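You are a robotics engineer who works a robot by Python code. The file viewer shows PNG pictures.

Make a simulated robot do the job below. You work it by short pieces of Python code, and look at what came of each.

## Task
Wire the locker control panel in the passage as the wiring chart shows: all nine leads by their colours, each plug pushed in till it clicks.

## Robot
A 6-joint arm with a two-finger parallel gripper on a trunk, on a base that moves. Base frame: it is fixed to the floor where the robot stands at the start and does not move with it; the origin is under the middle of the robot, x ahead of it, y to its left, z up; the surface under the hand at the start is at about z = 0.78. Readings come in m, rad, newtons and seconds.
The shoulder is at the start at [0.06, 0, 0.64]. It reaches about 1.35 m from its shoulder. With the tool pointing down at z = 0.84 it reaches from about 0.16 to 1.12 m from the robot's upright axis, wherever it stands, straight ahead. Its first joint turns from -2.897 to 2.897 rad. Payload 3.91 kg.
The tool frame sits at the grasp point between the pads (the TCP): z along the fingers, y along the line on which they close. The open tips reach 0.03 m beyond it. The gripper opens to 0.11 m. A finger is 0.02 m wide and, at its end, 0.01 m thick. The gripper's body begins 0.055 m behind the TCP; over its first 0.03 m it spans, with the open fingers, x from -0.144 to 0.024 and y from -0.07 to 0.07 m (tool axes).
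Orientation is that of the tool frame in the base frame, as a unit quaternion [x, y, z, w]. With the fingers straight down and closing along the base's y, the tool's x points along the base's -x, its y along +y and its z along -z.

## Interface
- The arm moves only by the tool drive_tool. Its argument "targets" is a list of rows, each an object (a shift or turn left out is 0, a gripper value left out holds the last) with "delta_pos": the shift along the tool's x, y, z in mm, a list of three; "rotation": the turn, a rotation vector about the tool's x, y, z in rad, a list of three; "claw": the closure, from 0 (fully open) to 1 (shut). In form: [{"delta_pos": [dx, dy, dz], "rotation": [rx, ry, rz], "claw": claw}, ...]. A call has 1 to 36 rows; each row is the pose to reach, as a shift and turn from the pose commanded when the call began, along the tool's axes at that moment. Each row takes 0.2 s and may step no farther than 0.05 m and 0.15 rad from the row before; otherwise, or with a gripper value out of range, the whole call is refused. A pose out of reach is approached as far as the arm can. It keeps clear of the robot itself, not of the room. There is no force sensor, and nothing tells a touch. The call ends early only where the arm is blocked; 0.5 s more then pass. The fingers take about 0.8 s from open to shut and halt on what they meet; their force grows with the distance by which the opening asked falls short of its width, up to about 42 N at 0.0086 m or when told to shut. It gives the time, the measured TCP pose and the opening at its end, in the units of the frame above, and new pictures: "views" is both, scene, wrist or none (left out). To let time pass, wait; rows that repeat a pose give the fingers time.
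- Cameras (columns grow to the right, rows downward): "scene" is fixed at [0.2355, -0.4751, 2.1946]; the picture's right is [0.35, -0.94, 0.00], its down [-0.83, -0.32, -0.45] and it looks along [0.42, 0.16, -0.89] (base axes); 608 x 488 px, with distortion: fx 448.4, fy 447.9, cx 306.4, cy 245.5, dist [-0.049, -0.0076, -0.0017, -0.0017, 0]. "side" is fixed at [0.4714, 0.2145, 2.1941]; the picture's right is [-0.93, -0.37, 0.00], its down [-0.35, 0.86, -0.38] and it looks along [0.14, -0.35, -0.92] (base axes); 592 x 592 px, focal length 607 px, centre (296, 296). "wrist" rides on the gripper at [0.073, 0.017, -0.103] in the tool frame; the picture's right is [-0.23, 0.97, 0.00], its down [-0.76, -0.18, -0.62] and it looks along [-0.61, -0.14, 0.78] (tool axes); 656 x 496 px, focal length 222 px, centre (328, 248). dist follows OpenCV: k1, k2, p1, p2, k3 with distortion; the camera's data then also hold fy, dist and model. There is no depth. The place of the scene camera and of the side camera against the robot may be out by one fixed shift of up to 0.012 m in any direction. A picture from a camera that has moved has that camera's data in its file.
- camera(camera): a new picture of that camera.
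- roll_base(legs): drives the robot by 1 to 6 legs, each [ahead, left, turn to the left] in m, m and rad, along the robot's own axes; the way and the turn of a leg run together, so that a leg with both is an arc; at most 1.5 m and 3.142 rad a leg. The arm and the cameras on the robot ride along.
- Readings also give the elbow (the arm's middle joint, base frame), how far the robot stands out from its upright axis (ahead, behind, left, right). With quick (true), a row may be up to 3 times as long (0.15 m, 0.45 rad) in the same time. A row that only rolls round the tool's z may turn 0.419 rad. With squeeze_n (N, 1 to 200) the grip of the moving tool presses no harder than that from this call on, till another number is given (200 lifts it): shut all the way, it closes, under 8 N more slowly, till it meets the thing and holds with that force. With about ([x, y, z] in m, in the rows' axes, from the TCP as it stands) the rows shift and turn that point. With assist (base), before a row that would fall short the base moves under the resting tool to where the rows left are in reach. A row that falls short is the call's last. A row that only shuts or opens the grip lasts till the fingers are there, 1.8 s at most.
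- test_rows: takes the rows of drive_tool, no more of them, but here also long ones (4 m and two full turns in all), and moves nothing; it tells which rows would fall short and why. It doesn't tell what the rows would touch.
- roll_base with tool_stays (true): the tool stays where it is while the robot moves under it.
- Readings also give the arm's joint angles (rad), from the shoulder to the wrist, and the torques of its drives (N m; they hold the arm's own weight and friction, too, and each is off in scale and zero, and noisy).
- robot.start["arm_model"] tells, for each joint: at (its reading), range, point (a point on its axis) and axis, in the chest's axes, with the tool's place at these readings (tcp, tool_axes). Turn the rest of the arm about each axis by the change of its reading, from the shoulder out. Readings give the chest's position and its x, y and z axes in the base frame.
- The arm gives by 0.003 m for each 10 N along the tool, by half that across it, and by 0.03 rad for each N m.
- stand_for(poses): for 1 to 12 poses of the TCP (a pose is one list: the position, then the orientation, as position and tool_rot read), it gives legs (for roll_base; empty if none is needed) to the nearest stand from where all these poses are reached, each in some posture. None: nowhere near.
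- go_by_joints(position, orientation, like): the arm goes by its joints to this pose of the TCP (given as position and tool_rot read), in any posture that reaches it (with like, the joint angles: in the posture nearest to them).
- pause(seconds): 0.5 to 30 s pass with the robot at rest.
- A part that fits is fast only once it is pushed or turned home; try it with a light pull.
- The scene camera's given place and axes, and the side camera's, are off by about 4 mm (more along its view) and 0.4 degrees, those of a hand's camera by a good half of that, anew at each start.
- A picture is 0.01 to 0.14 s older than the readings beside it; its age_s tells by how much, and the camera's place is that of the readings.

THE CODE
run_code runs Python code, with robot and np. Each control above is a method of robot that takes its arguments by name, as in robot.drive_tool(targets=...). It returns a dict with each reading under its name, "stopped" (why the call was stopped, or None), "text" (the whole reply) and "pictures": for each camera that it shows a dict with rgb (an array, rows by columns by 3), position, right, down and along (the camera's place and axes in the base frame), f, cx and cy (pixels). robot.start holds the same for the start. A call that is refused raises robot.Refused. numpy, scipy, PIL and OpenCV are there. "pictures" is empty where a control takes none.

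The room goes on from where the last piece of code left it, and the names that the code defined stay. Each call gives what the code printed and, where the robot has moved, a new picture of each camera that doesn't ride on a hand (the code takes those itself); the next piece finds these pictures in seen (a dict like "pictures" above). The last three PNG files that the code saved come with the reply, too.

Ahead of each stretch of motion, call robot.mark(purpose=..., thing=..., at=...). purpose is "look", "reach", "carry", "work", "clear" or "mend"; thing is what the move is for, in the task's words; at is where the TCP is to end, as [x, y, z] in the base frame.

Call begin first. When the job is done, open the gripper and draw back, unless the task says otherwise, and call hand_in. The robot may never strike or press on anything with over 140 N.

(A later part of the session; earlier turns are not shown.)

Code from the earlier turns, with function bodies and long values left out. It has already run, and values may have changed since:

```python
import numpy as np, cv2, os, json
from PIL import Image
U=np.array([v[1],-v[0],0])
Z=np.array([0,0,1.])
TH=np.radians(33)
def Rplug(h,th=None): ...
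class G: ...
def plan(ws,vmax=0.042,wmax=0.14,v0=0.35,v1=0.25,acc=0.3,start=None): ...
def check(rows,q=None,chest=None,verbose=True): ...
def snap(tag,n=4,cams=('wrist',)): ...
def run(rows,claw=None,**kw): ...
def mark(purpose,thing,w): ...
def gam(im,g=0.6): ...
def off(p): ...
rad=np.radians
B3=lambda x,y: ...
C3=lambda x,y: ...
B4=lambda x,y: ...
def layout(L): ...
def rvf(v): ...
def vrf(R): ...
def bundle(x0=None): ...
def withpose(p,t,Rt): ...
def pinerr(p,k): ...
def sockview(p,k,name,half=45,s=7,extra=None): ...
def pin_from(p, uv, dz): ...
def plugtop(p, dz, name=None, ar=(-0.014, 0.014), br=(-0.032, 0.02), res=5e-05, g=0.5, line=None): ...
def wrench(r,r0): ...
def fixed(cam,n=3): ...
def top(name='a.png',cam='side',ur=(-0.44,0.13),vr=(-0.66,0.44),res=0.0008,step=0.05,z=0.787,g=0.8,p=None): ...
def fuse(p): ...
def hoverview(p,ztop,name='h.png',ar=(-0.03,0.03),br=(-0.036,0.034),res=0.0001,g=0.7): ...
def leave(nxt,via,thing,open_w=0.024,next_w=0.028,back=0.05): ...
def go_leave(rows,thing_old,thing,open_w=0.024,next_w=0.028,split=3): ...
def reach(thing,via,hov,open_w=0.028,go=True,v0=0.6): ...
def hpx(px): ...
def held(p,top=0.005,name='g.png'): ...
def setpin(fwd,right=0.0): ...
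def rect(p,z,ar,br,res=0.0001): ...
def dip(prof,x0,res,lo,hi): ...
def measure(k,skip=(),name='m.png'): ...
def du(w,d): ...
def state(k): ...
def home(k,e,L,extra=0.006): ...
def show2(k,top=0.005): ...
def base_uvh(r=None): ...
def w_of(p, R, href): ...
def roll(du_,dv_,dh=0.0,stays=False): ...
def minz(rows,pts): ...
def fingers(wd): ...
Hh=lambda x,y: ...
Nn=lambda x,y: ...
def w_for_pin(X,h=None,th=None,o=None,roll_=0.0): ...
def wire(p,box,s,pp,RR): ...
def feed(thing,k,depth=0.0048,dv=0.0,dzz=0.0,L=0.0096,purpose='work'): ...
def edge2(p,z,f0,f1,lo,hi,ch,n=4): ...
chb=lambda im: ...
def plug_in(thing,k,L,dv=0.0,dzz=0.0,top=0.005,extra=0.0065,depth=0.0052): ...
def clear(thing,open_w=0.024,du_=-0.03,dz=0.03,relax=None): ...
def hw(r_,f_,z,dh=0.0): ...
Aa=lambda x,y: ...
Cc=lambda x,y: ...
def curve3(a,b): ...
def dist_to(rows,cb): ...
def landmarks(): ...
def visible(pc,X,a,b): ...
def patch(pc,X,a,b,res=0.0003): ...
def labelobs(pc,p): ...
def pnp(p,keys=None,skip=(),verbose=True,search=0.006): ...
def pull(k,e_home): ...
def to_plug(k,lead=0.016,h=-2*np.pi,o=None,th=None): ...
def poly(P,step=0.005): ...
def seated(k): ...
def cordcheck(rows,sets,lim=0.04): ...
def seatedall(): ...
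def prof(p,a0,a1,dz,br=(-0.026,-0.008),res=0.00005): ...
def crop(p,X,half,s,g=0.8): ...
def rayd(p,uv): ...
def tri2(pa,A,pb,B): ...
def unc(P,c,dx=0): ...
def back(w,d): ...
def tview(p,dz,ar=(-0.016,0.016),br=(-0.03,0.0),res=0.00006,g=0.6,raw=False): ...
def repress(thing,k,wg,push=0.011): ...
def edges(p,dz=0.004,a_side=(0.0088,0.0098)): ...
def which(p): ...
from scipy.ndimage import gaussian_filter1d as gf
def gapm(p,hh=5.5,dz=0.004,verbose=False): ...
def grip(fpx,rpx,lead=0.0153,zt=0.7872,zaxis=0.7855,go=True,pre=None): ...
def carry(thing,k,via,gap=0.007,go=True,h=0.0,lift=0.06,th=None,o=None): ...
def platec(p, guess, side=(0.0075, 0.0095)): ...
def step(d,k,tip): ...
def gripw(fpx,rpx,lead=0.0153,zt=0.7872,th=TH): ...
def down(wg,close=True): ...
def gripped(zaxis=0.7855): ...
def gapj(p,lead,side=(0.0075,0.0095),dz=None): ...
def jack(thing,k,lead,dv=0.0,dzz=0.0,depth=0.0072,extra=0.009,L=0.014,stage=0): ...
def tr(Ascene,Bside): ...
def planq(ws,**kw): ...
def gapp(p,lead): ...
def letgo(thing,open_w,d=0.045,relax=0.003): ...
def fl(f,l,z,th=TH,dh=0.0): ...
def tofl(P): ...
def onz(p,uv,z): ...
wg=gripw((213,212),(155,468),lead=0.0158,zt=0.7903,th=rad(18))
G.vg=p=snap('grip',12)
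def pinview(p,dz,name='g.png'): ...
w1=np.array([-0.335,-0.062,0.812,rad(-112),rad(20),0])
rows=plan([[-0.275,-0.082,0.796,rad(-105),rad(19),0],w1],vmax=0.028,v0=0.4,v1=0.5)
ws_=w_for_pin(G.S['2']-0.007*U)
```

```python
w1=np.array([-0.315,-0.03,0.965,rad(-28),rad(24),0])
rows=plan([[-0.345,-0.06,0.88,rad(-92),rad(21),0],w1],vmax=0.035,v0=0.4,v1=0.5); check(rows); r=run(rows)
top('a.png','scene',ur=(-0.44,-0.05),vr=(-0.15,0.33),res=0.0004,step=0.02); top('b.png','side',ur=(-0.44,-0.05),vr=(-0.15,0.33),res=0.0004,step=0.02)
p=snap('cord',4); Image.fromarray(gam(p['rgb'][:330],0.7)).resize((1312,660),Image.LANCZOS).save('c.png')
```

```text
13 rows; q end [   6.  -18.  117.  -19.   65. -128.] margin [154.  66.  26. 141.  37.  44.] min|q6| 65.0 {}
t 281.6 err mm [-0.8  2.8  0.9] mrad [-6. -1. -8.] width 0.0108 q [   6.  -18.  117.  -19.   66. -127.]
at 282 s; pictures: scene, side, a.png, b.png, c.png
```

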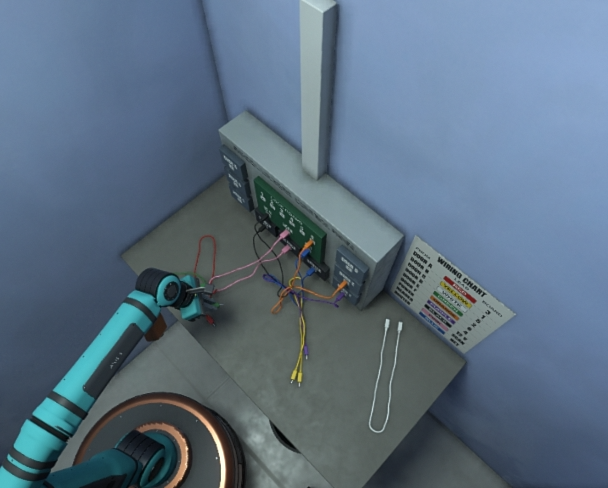

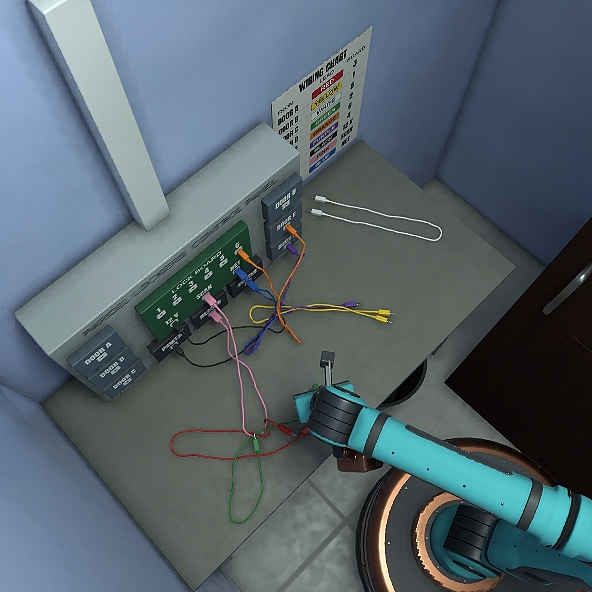

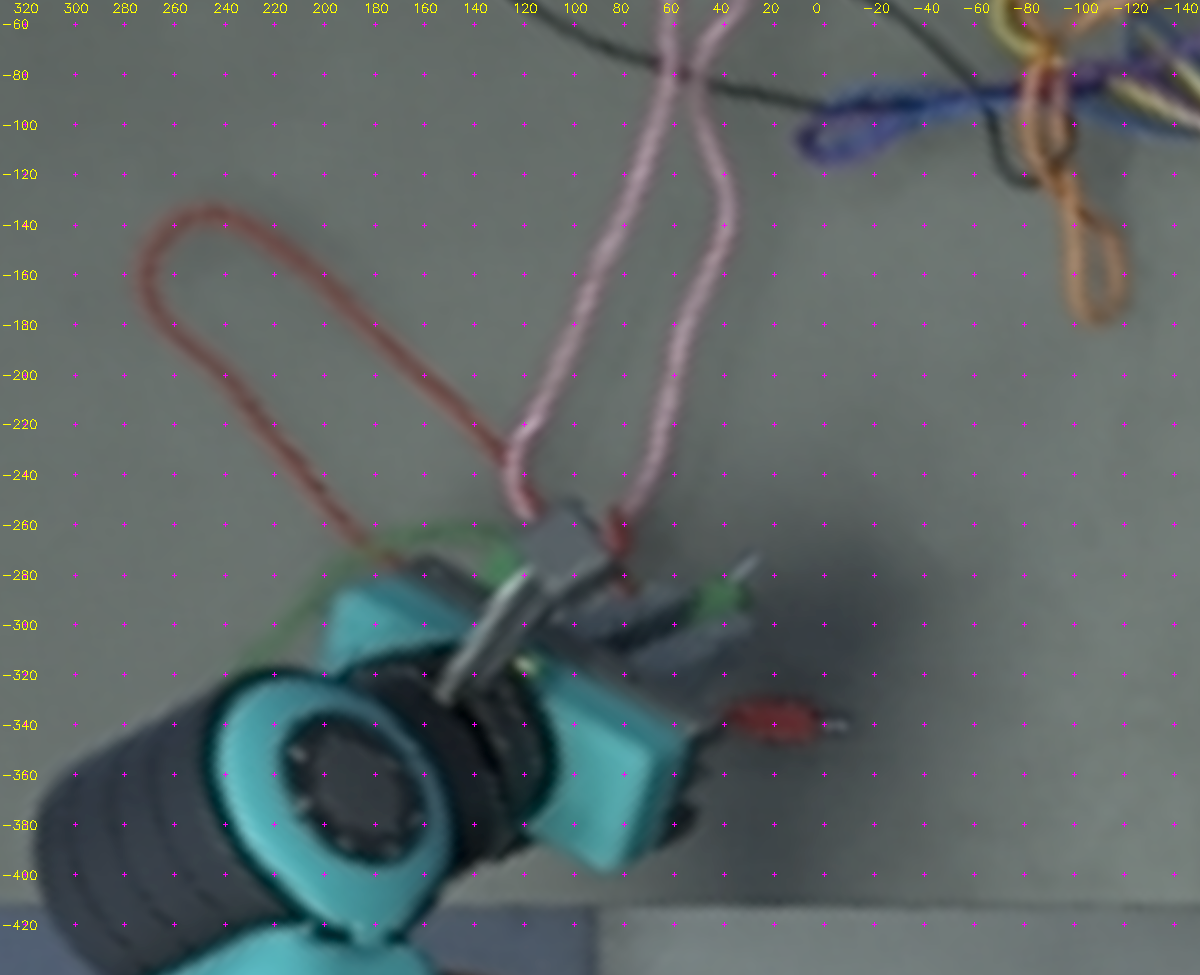

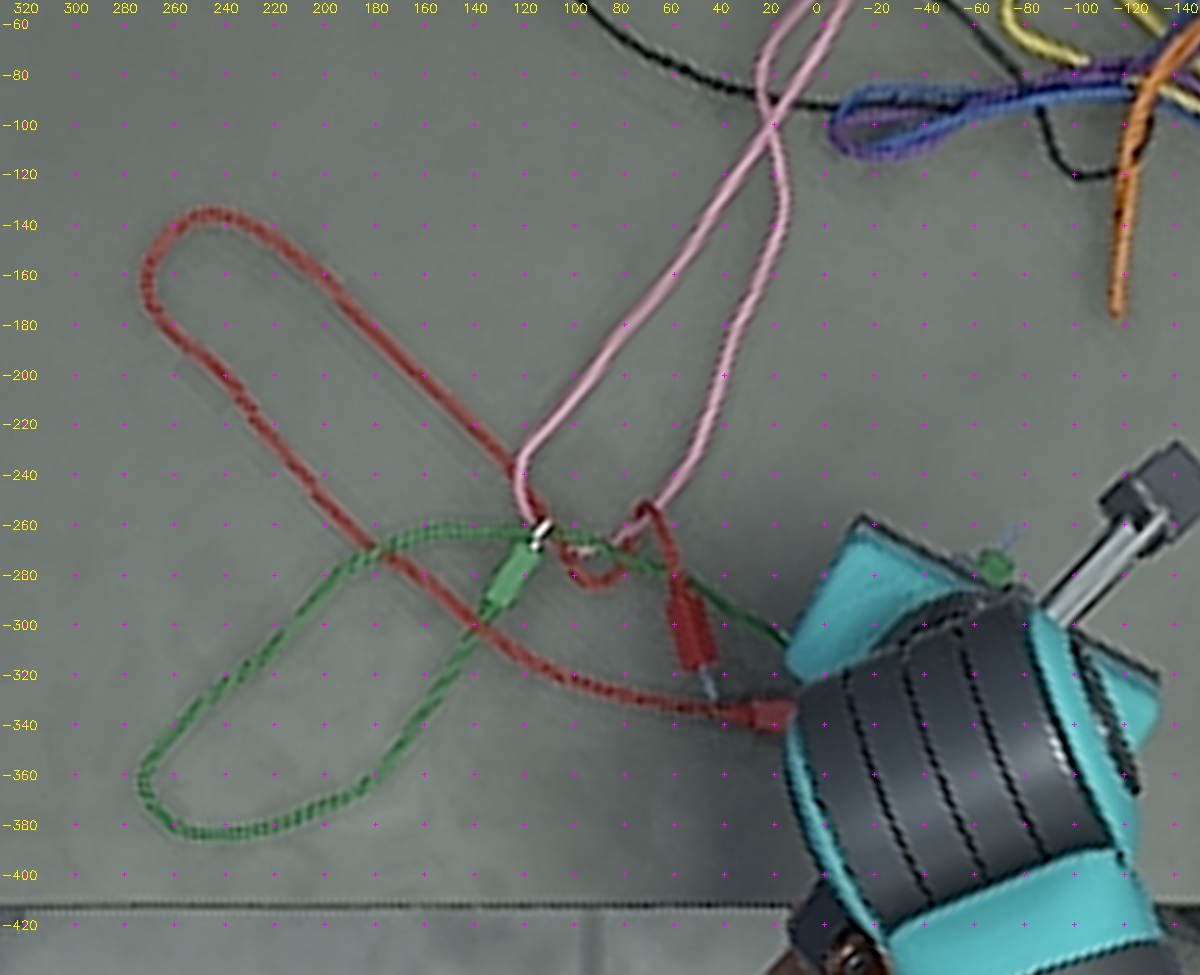

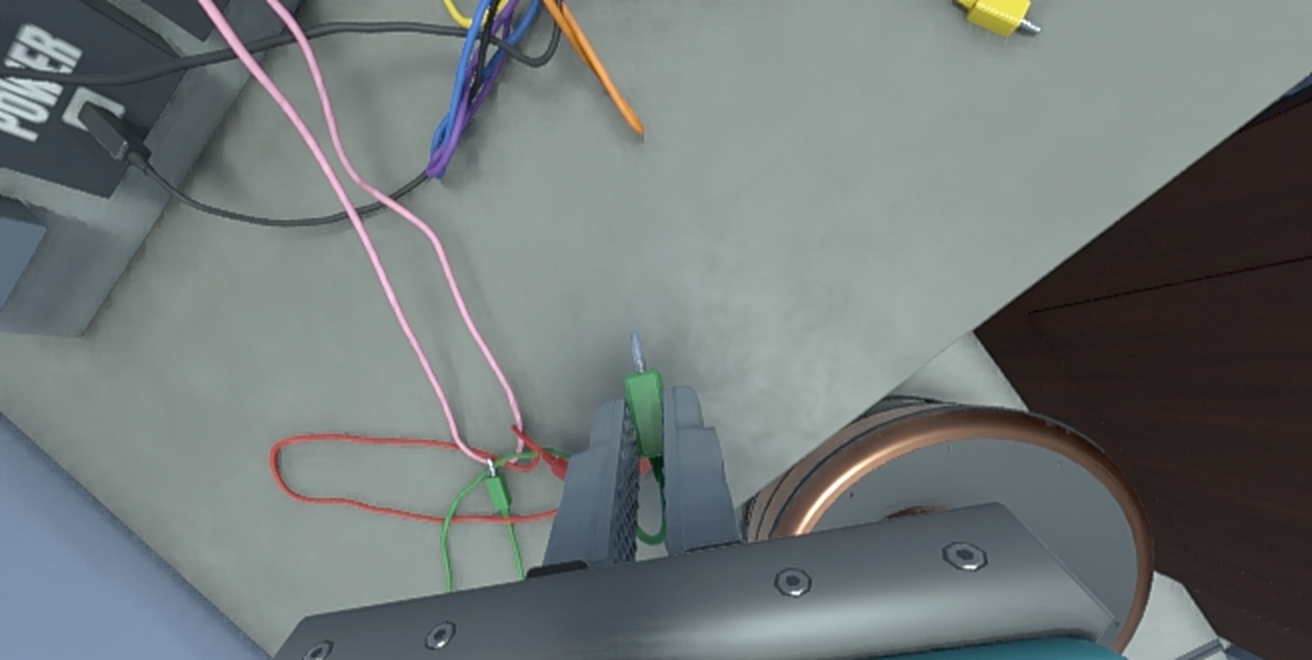

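```python
w1=np.array([-0.445,0.095,0.885,rad(-32),rad(22),0])
rows=plan([[-0.405,-0.01,0.89,rad(-34),rad(22),0],w1],vmax=0.035,v0=0.4,v1=0.5); check(rows); mark('mend','green plug',w1); r=run(rows)
top('a.png','scene',ur=(-0.46,-0.12),vr=(-0.08,0.33),res=0.00035,step=0.02); top('b.png','side',ur=(-0.46,-0.12),vr=(-0.08,0.33),res=0.00035,step=0.02)
p=snap('cord',4); Image.fromarray(gam(p['rgb'][:330],0.7)).resize((1312,660),Image.LANCZOS).save('c.png')
```

```text
8 rows; q end [-19. -21. 127. -23.  70. -97.] margin [145.  62.  20. 141.  45.  46.] min|q6| 65.0 {}
t 283.8 err mm [0.3 2.2 1.3] mrad [-1.  0. -7.] width 0.0108 q [-19. -21. 127. -23.  70. -96.]
at 284 s; pictures: scene, side, a.png, b.png, c.png
```

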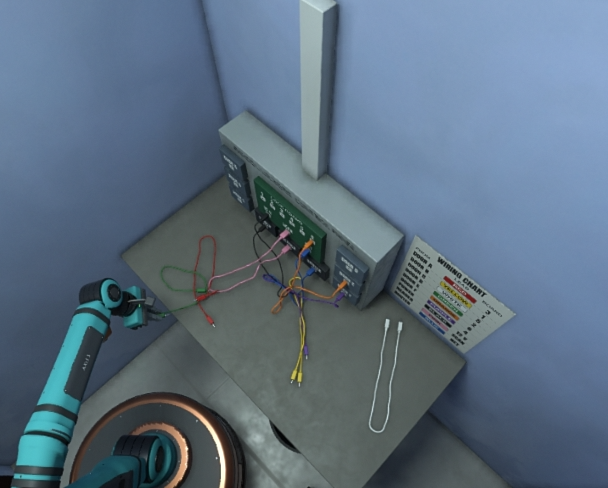

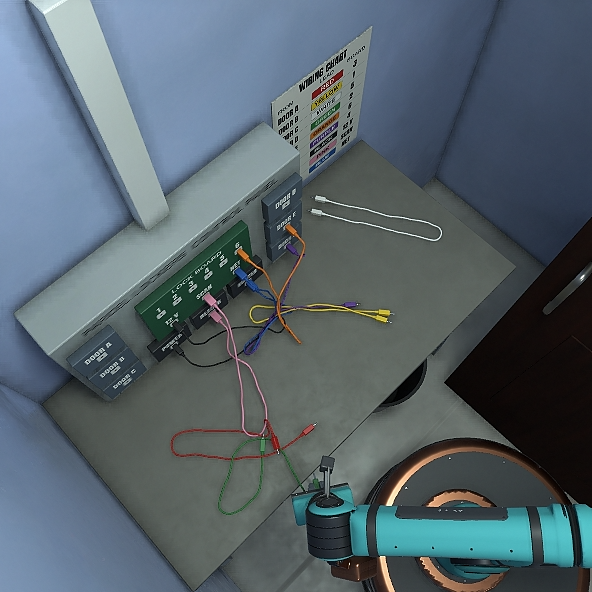

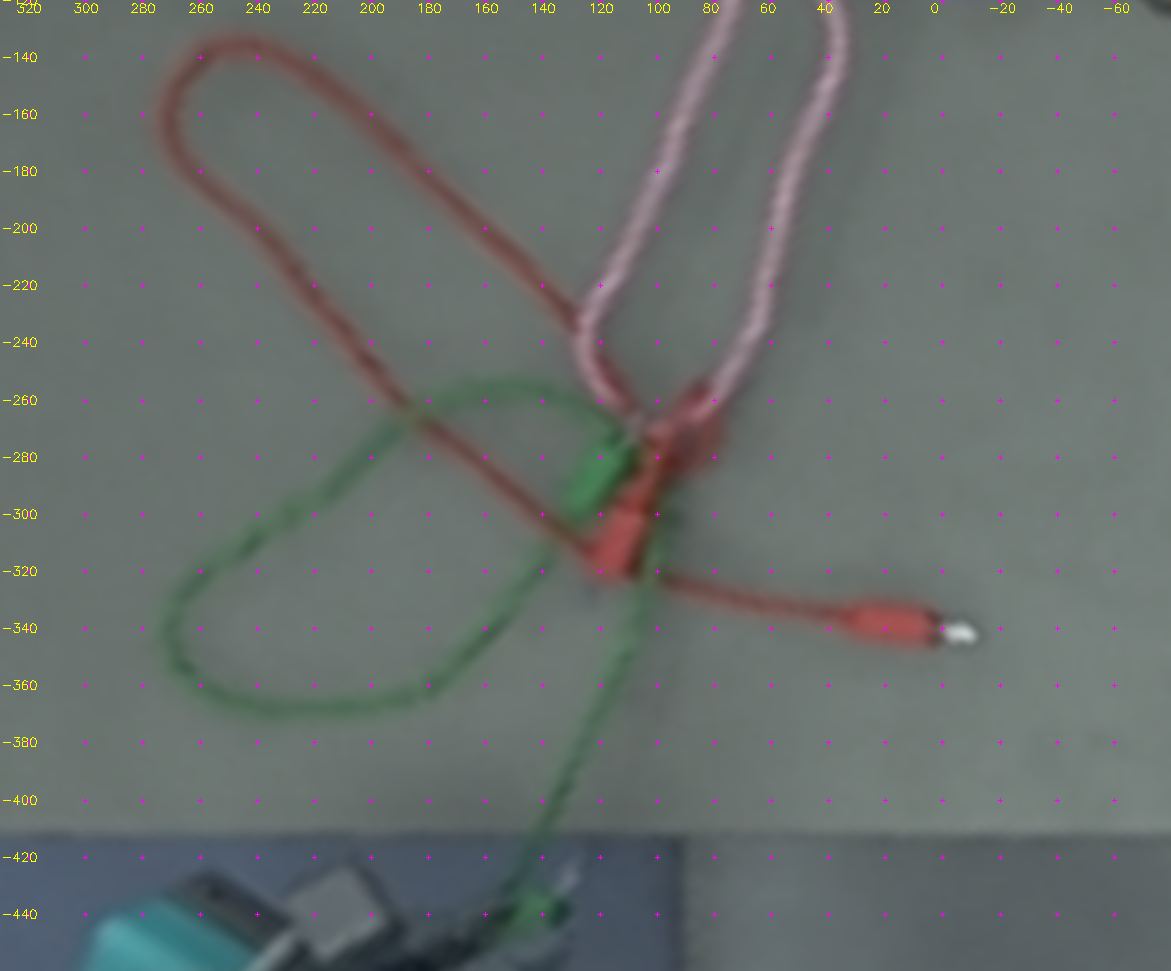

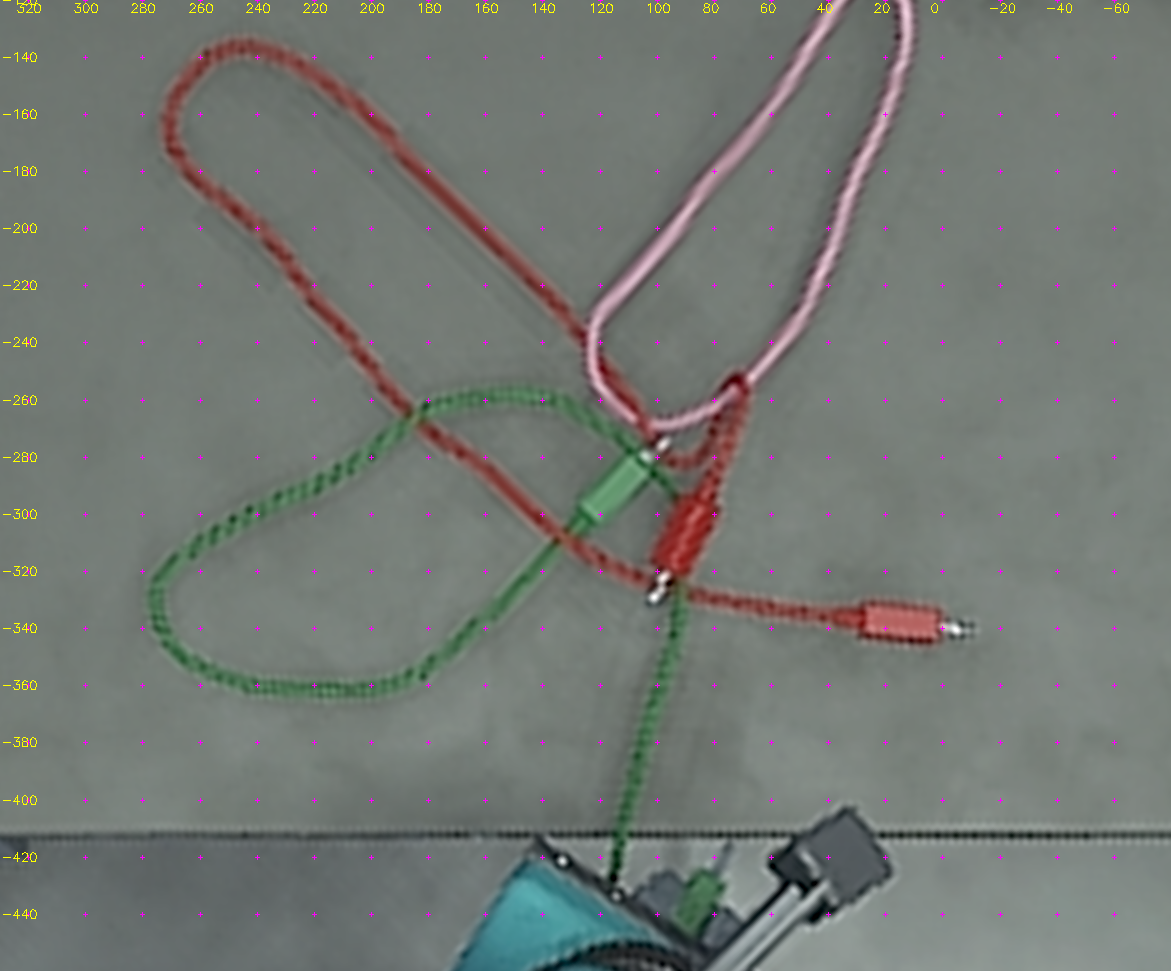

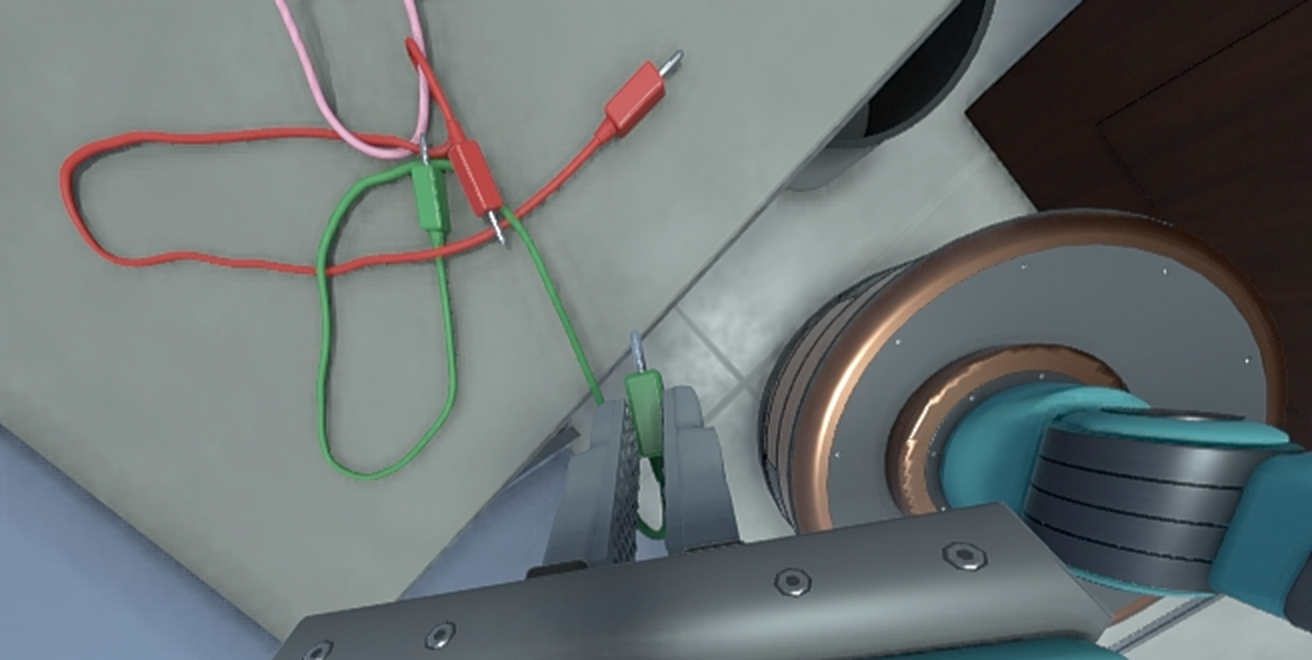

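```python
via=[[-0.425,0.175,0.93,rad(-24),rad(23),0],[-0.34,0.185,1.03,rad(-14),rad(26),0],[-0.18,0.10,1.06,rad(-3),rad(30),0]]
oI=np.array([0.002,0.003,-0.0003])
ws_=w_for_pin(G.S['2']-0.008*U,th=rad(30),o=oI); w1=ws_+[-0.045,0,0.003,0,0,0]
rows=plan(via+[w1,ws_],v0=0.45,v1=0.12,acc=0.28,vmax=0.038); check(rows); cordcheck(rows,seatedall(),0.03)
mark('carry','green plug',ws_); r=run(rows); p=measure('2')
top('a.png','scene',ur=(-0.44,0.03),vr=(-0.15,0.35),res=0.0005,step=0.02); top('b.png','side',ur=(-0.44,0.03),vr=(-0.15,0.35),res=0.0005,step=0.02)
```

```text
17 rows; q end [  10.    7.   87.   -9.   58. -162.] margin [142.  64.  22. 141.  43.  10.] min|q6| 58.0 {('cam', 'panel'): 33}
{}
t 288.3 err mm [ 1.6  2.2 -1.2] mrad [ 0.  8. -6.] width 0.0108 q [  10.    6.   86.   -9.   59. -162.]
pnp ['1', '2', '3', '4', '5'] ['SCANt', 'NETt', '1t', '3t', '5t'] max res 2.0 sd [0.05 0.05 0.13] true-cmd [2.3 2.2 0.3] [-0.3  7.6 -7.8]
pin - socket (u,v,z) mm [-7.88 -1.21  0.29] tool turn mrad [-0.1 60.  -7.8]
face at 37.9
at 288 s; pictures: scene, side, m.png, a.png, b.png
```

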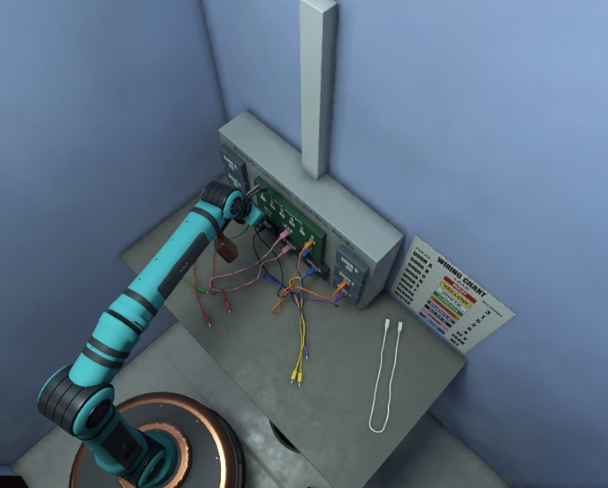

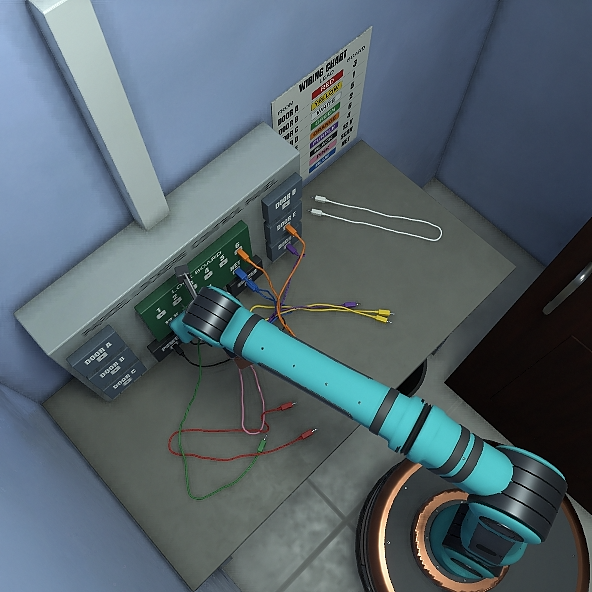

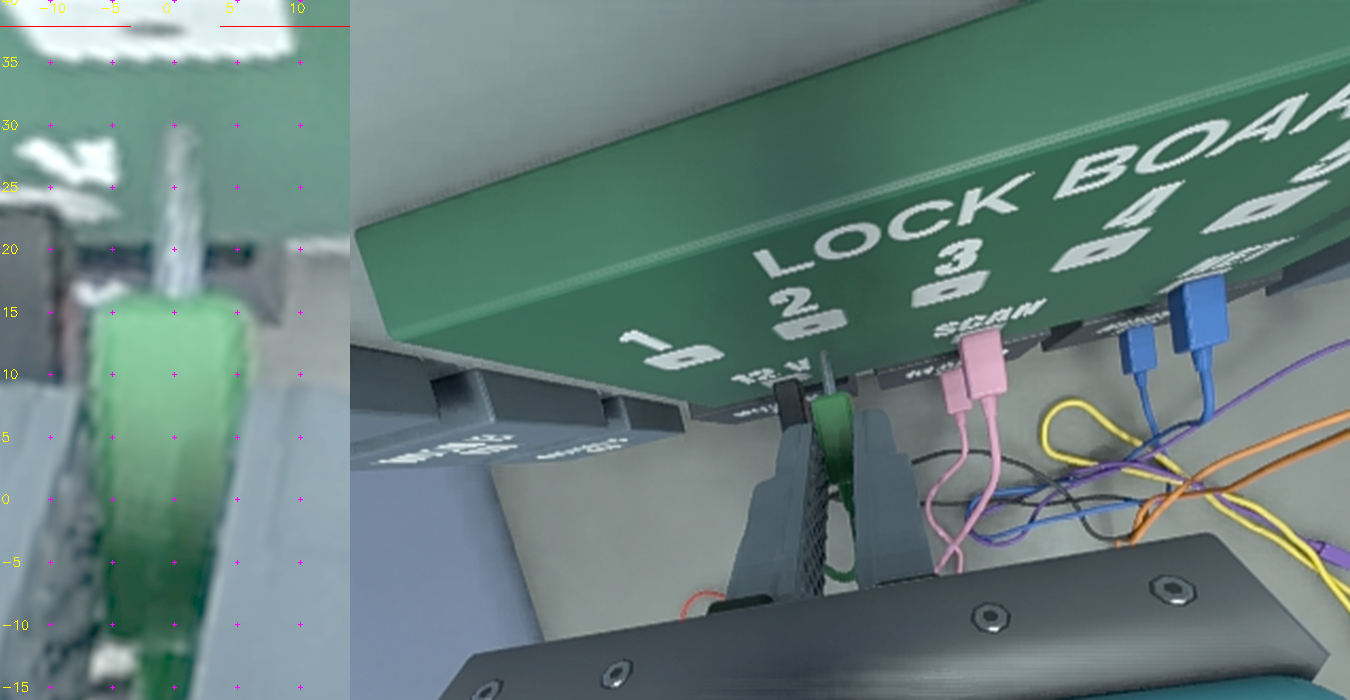

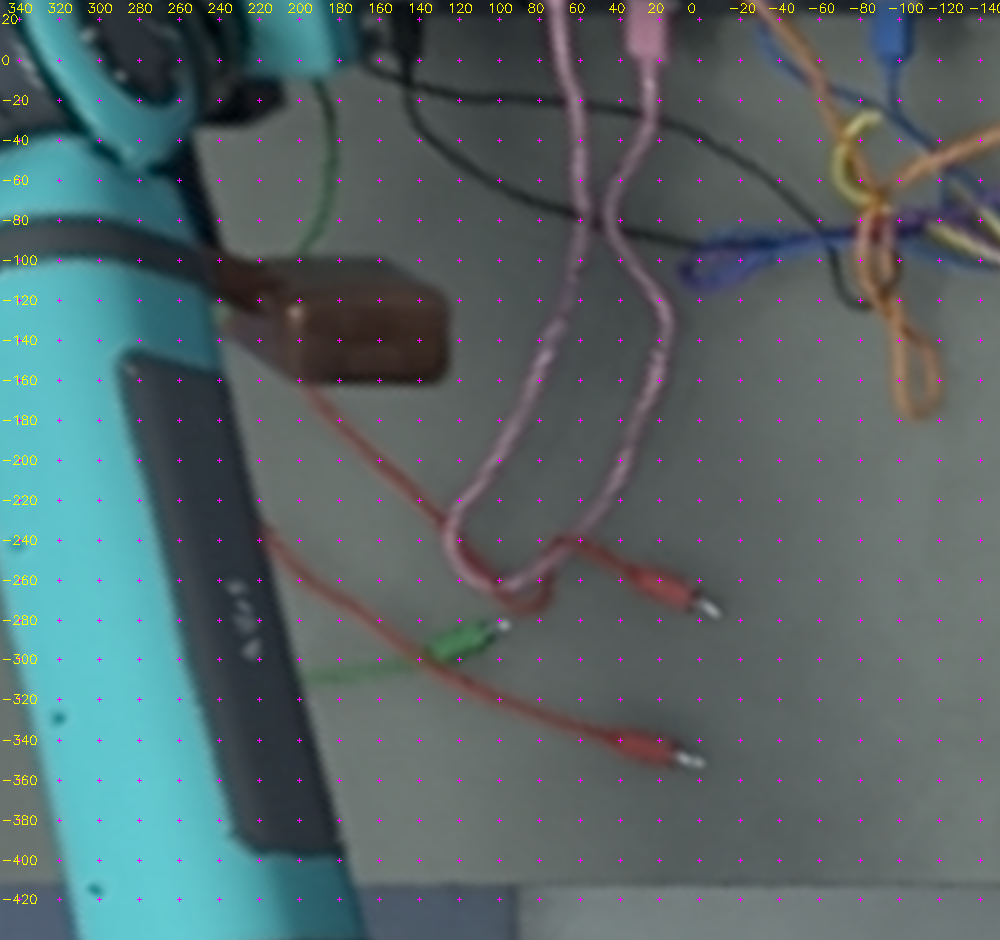

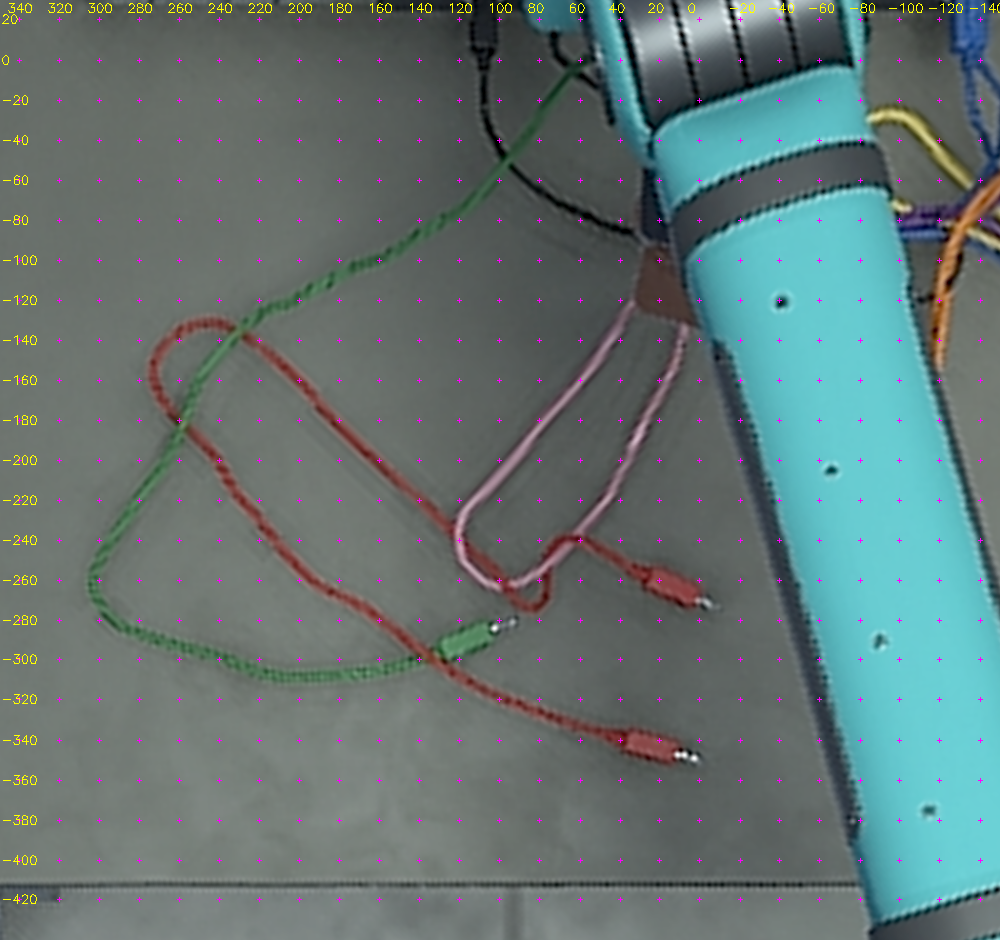

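```python
def feed(thing,k,depth=0.0048,dv=0.0,dzz=0.0,L=0.0096,purpose='work'):
    e=G.e; w0=G.w.copy(); G.r0=G.vm['r']; dh=getattr(G,'dh',0.0); G.dh=0.0
    w0[1]-=e[1]-dv+dh*0.029; w0[2]-=e[2]-dzz; w0[3]+=dh; G.wmouth=du(w0,-e[0])
    mark(purpose,thing,du(G.wmouth,L))
    rows=[du(G.wmouth,d) for d in (e[0]*0.6,min(-0.0012,e[0]*0.25),0.0006,depth*0.55,depth)]
    r=run(rows); return state(k)
G.dh=0.015
ok=jack('green plug into socket 2','2',15.3,dv=0.0008)
```

```text
t 289.7 err mm [ 0.5  1.7 -0.4] mrad [-1.  7. -7.] width 0.0108 q [  10.    8.   84.   -8.   59. -163.]
pin - socket (u,v,z) mm [6.09 0.37 0.88] tool turn mrad [-4.6 60.8  6.7]
   force [-2.5 -1.1  2.5] ['A', '1', '3', '4', '5']
t 291.2 err mm [-6.6  1.9  0.4] mrad [ -4.  33. -12.] width 0.0108 q [  10.    9.   82.   -8.   61. -163.]
no plates
no landmarks
pin - socket (u,v,z) mm [12.42  0.02  0.22] tool turn mrad [-3.2 88.2  3.5]
   force [-29.8  -4.7  -4.4] []
   gap 0.98 15.06 13.92 16.21
NOT HOME?
face at 17.04
face at 17.04
at 291 s; pictures: scene, side, m.png
```

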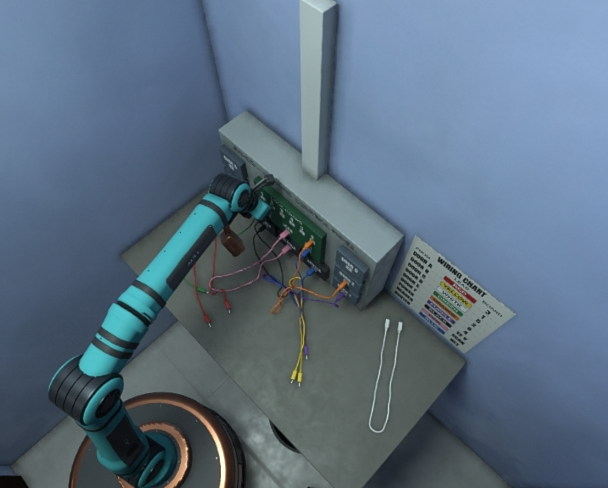

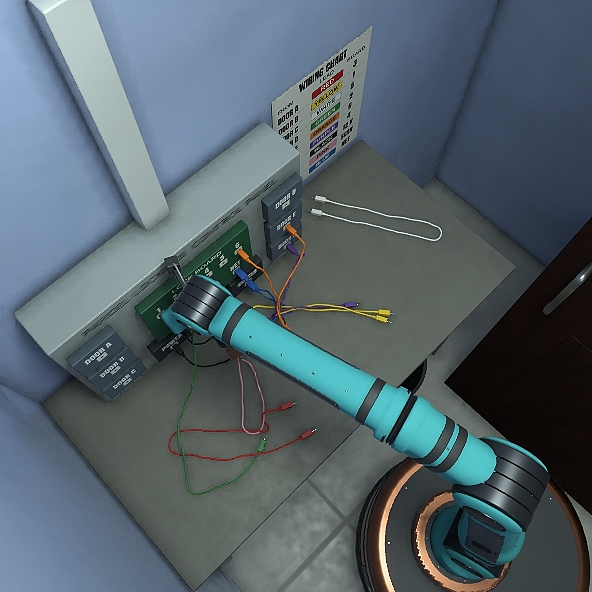

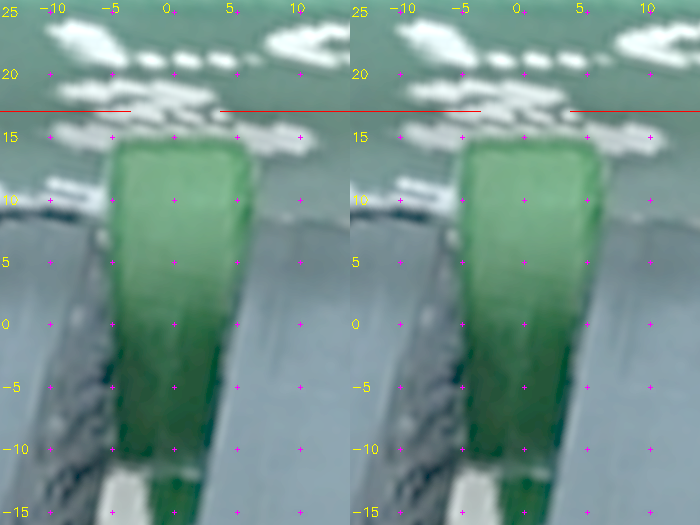

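```python
def gapj(p,lead,side=(0.0078,0.0098),dz=None):
    dz=G.dz if dz is None else dz
    pc=dict(p); pc['w']=np.r_[p['w'][:4],TH,0]; res=0.00005; br=(-(lead+6)/1000,-(lead-6)/1000); x=(-(br[0]+(np.arange(240)+.5)*res)*1000)[::-1]
    c=tview(pc,dz+0.0055,ar=(-0.003,0.004),br=br,res=res,raw=True).mean(1)[::-1]; s=tview(pc,dz+0.0055,ar=side,br=br,res=res,raw=True).mean(1)[::-1].min(1)
    def cen(m,g): 
        w=np.maximum(g[m]-0.5*g[m].max(),0); return (x[m]*w).sum()/w.sum()
    ref=c[(x>lead-4)&(x<lead-2)].mean(0); ch=np.argmin(ref); xs=cen(np.abs(x-lead)<0.9,np.gradient(gf(c[:,ch],2)))
    g=np.gradient(gf(s,2)); Rt=p['pose'][1]; n=Rt.T@U; Rl=Rplug(0).T; pit=np.arcsin(n@(Rl@Z)); sl=(lead+11.2)/150-pit
    lo=cen((x>lead-15*sl-0.6)&(x<lead-15*sl+2.6),g); hi=cen((x>lo+19.6*sl-0.9)&(x<lo+19.6*sl+0.9),-g)
    return round((lo+hi)/2+5.5*sl-xs,2),round(xs,2),round(lo,2),round(hi,2),round(19.6*sl,2)
ins=[p for p in G.views if p['tag']=='in']
for p in ins[-21:]:
    k=which(p); ld,dz={'F':(14.8,-0.002),'E':(12.2,-0.0029),'6':(11.4,-0.0038),'2':(15.1,-0.0003)}.get(k,(12,-0.003))
    try: print(k,p['r']['t'],*gapj(p,ld,dz=dz))
    except Exception as ex: print(k,'-')
Image.fromarray(cv2.resize(gam(G.vhome['rgb'],0.7)[150:240,260:400],None,fx=9,fy=9,interpolation=cv2.INTER_CUBIC)).save('b.png')
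```

```text
F 159.9 1.54 14.88 13.87 17.18 3.15
F 160.7 1.32 14.94 13.49 17.31 3.05
F 161.3 0.37 14.79 12.86 15.78 2.99
F 161.8 0.27 14.76 12.83 15.64 2.82
F 162.4 0.31 14.72 12.98 15.59 2.66
F 163.3 0.57 14.81 12.75 16.16 3.3
E 187.1 -0.03 12.11 9.33 13.02 3.22
E 188.6 0.39 11.7 9.78 12.55 3.31
E 189.1 2.48 12.45 12.23 15.81 3.23
E 189.8 1.8 12.32 11.62 14.82 3.21
E 190.5 1.19 12.47 11.06 14.46 3.22
E 191.1 0.45 12.01 9.93 13.19 3.2
E 191.7 0.42 11.99 9.93 13.15 3.08
E 192.5 0.32 11.97 9.96 13.03 2.85
E 193.0 0.24 11.86 9.99 12.75 2.6
E 193.9 0.46 12.0 9.9 13.19 3.28
6 215.6 1.4 11.02 9.91 12.98 3.46
6 217.0 0.32 11.34 9.31 12.29 3.06
6 217.7 0.71 11.33 9.3 12.75 3.59
2 289.7 1.95 15.13 15.17 17.74 2.25
2 291.2 0.36 15.06 13.92 15.95 1.71
at 291 s; pictures: b.png
```

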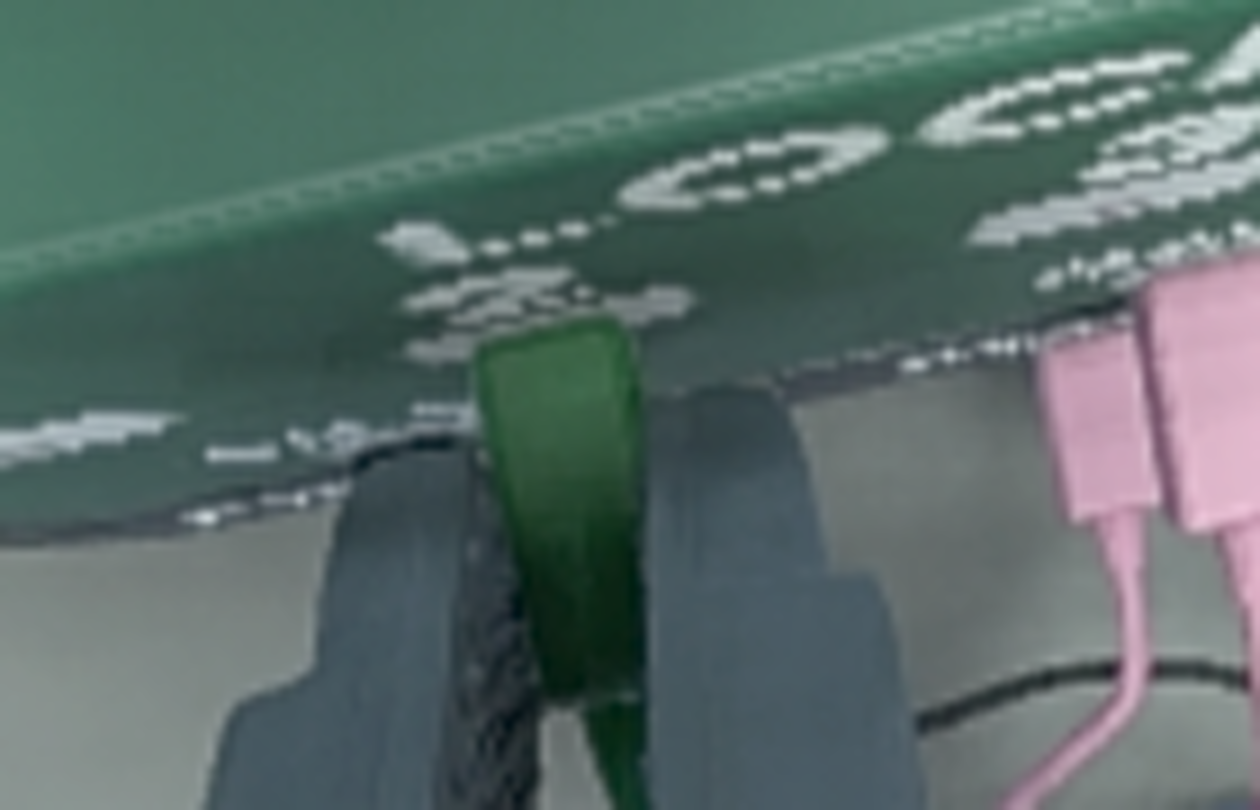

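```python
def jack(thing,k,lead,dv=0.0,dzz=0.0,depth=0.0072,extra=0.0085,L=0.014,stage=0):
    if stage<1:
        e=feed(thing,k,dv=dv,dzz=dzz,L=L,depth=depth)
        if e[0]<0.0028: print('NOT ENTERED'); Image.fromarray(plugtop(G.vs,G.dz,br=(-0.04,0.016),res=0.00008,line=k)).save('m.png'); return False
    if stage<2: G.eh=home(k,None,L,extra)
    gh=gapj(G.vhome,lead); print('   gap',*gh)
    if gh[0]>0.55 or G.F[0]>-15 or G.eh[0]<0.0115: print('NOT HOME?'); show2(k,0.0055); return False
    d=0.00029*(-G.F[0]+9.0); run([du(G.w,-d*0.6),du(G.w,-d)]); ep=state(k); gp=gapj(G.vs,lead); print('   gap',*gp)
    Image.fromarray(np.hstack([plugtop(p,G.dz+0.0055,ar=(-0.013,0.013),br=(-(lead+9)/1000,-(lead-6)/1000),res=0.00005,g=0.9) for p in (G.vhome,G.vs)])).save('m.png')
    ok=gp[0]<0.75 and abs((gp[2]-gp[1])-(gh[2]-gh[1]))<0.3; print('holds' if ok else 'MOVED'); return ok
ok=jack('green plug into socket 2','2',15.1,stage=2)
if ok:
    G.done.add('2'); r=clear('green plug in socket 2',open_w=0.026,du_=-0.045,dz=0.04)
    top('a.png','side',ur=(-0.40,-0.18),vr=(-0.08,0.2),res=0.00025,step=0.01); top('b.png','scene',ur=(-0.40,-0.18),vr=(-0.08,0.2),res=0.00025,step=0.01)
```

```text
gap 0.36 15.06 13.92 15.95 1.71
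t 292.5 err mm [ 3.9  2.  -0.4] mrad [ 1.  3. -4.] width 0.0108 q [  10.    8.   84.   -8.   59. -163.]
pin - socket (u,v,z) mm [13.83  0.31  0.91] tool turn mrad [ 0.5 56.9 11.2]
   force [ 6.1  0.1 -1.6] ['1']
   gap 0.27 15.16 13.57 15.99 2.32
MOVED
at 293 s; pictures: scene, side, m.png
```

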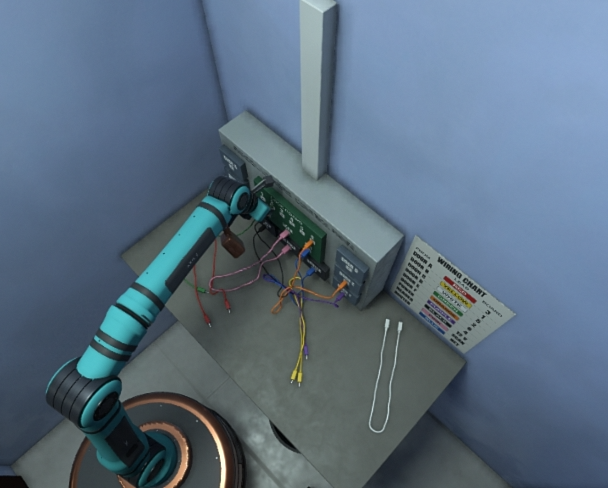

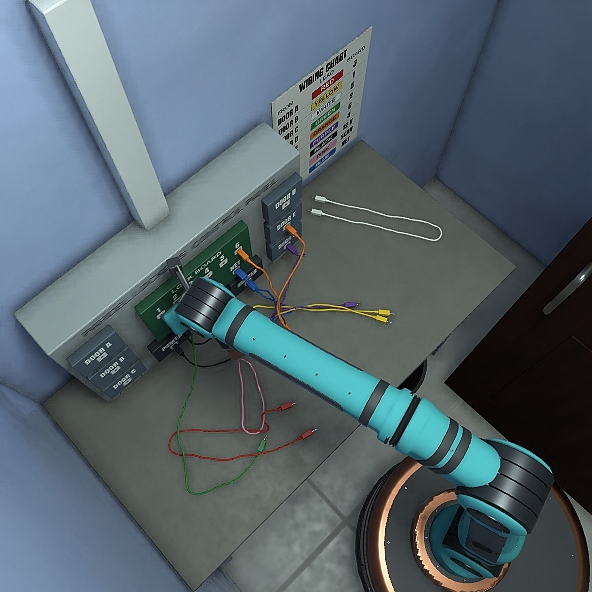

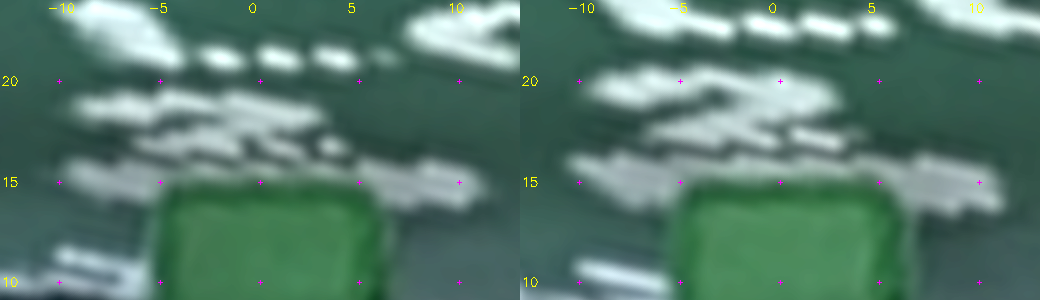

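```python
def jack(thing,k,lead,dv=0.0,dzz=0.0,depth=0.0072,extra=0.0085,L=0.014,stage=0):
    if stage<1:
        e=feed(thing,k,dv=dv,dzz=dzz,L=L,depth=depth)
        if e[0]<0.0028: print('NOT ENTERED'); Image.fromarray(plugtop(G.vs,G.dz,br=(-0.04,0.016),res=0.00008,line=k)).save('m.png'); return False
    if stage<2: G.eh=home(k,None,L,extra)
    gh=gapj(G.vhome,lead); print('   gap',*gh)
    if gh[0]>0.55 or G.F[0]>-15 or G.eh[0]<0.0115: print('NOT HOME?'); show2(k,0.0055); return False
    d=0.00029*(-G.F[0]+9.0); run([du(G.w,-d*0.6),du(G.w,-d)]); ep=state(k); gp=gapj(G.vs,lead); print('   gap',*gp)
    Image.fromarray(np.hstack([plugtop(p,G.dz+0.0055,ar=(-0.013,0.013),br=(-(lead+9)/1000,-(lead-6)/1000),res=0.00005,g=0.9) for p in (G.vhome,G.vs)])).save('m.png')
    ok=gp[0]<0.72 and gp[0]-gh[0]<0.42; print('holds' if ok else 'MOVED'); return ok
G.done.add('2'); r=clear('green plug in socket 2',open_w=0.028,du_=-0.045,dz=0.04)
top('a.png','side',ur=(-0.40,-0.18),vr=(-0.08,0.2),res=0.00025,step=0.01); top('b.png','scene',ur=(-0.40,-0.18),vr=(-0.08,0.2),res=0.00025,step=0.01)
top('c.png','side')
```

```text
t 294.3 err mm [ 0.7  1.7 -0.9] mrad [ 3. -0. -2.] width 0.0279 q [   9.    4.   85.   -8.   62. -163.]
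at 294 s; pictures: scene, side, a.png, b.png, c.png
```

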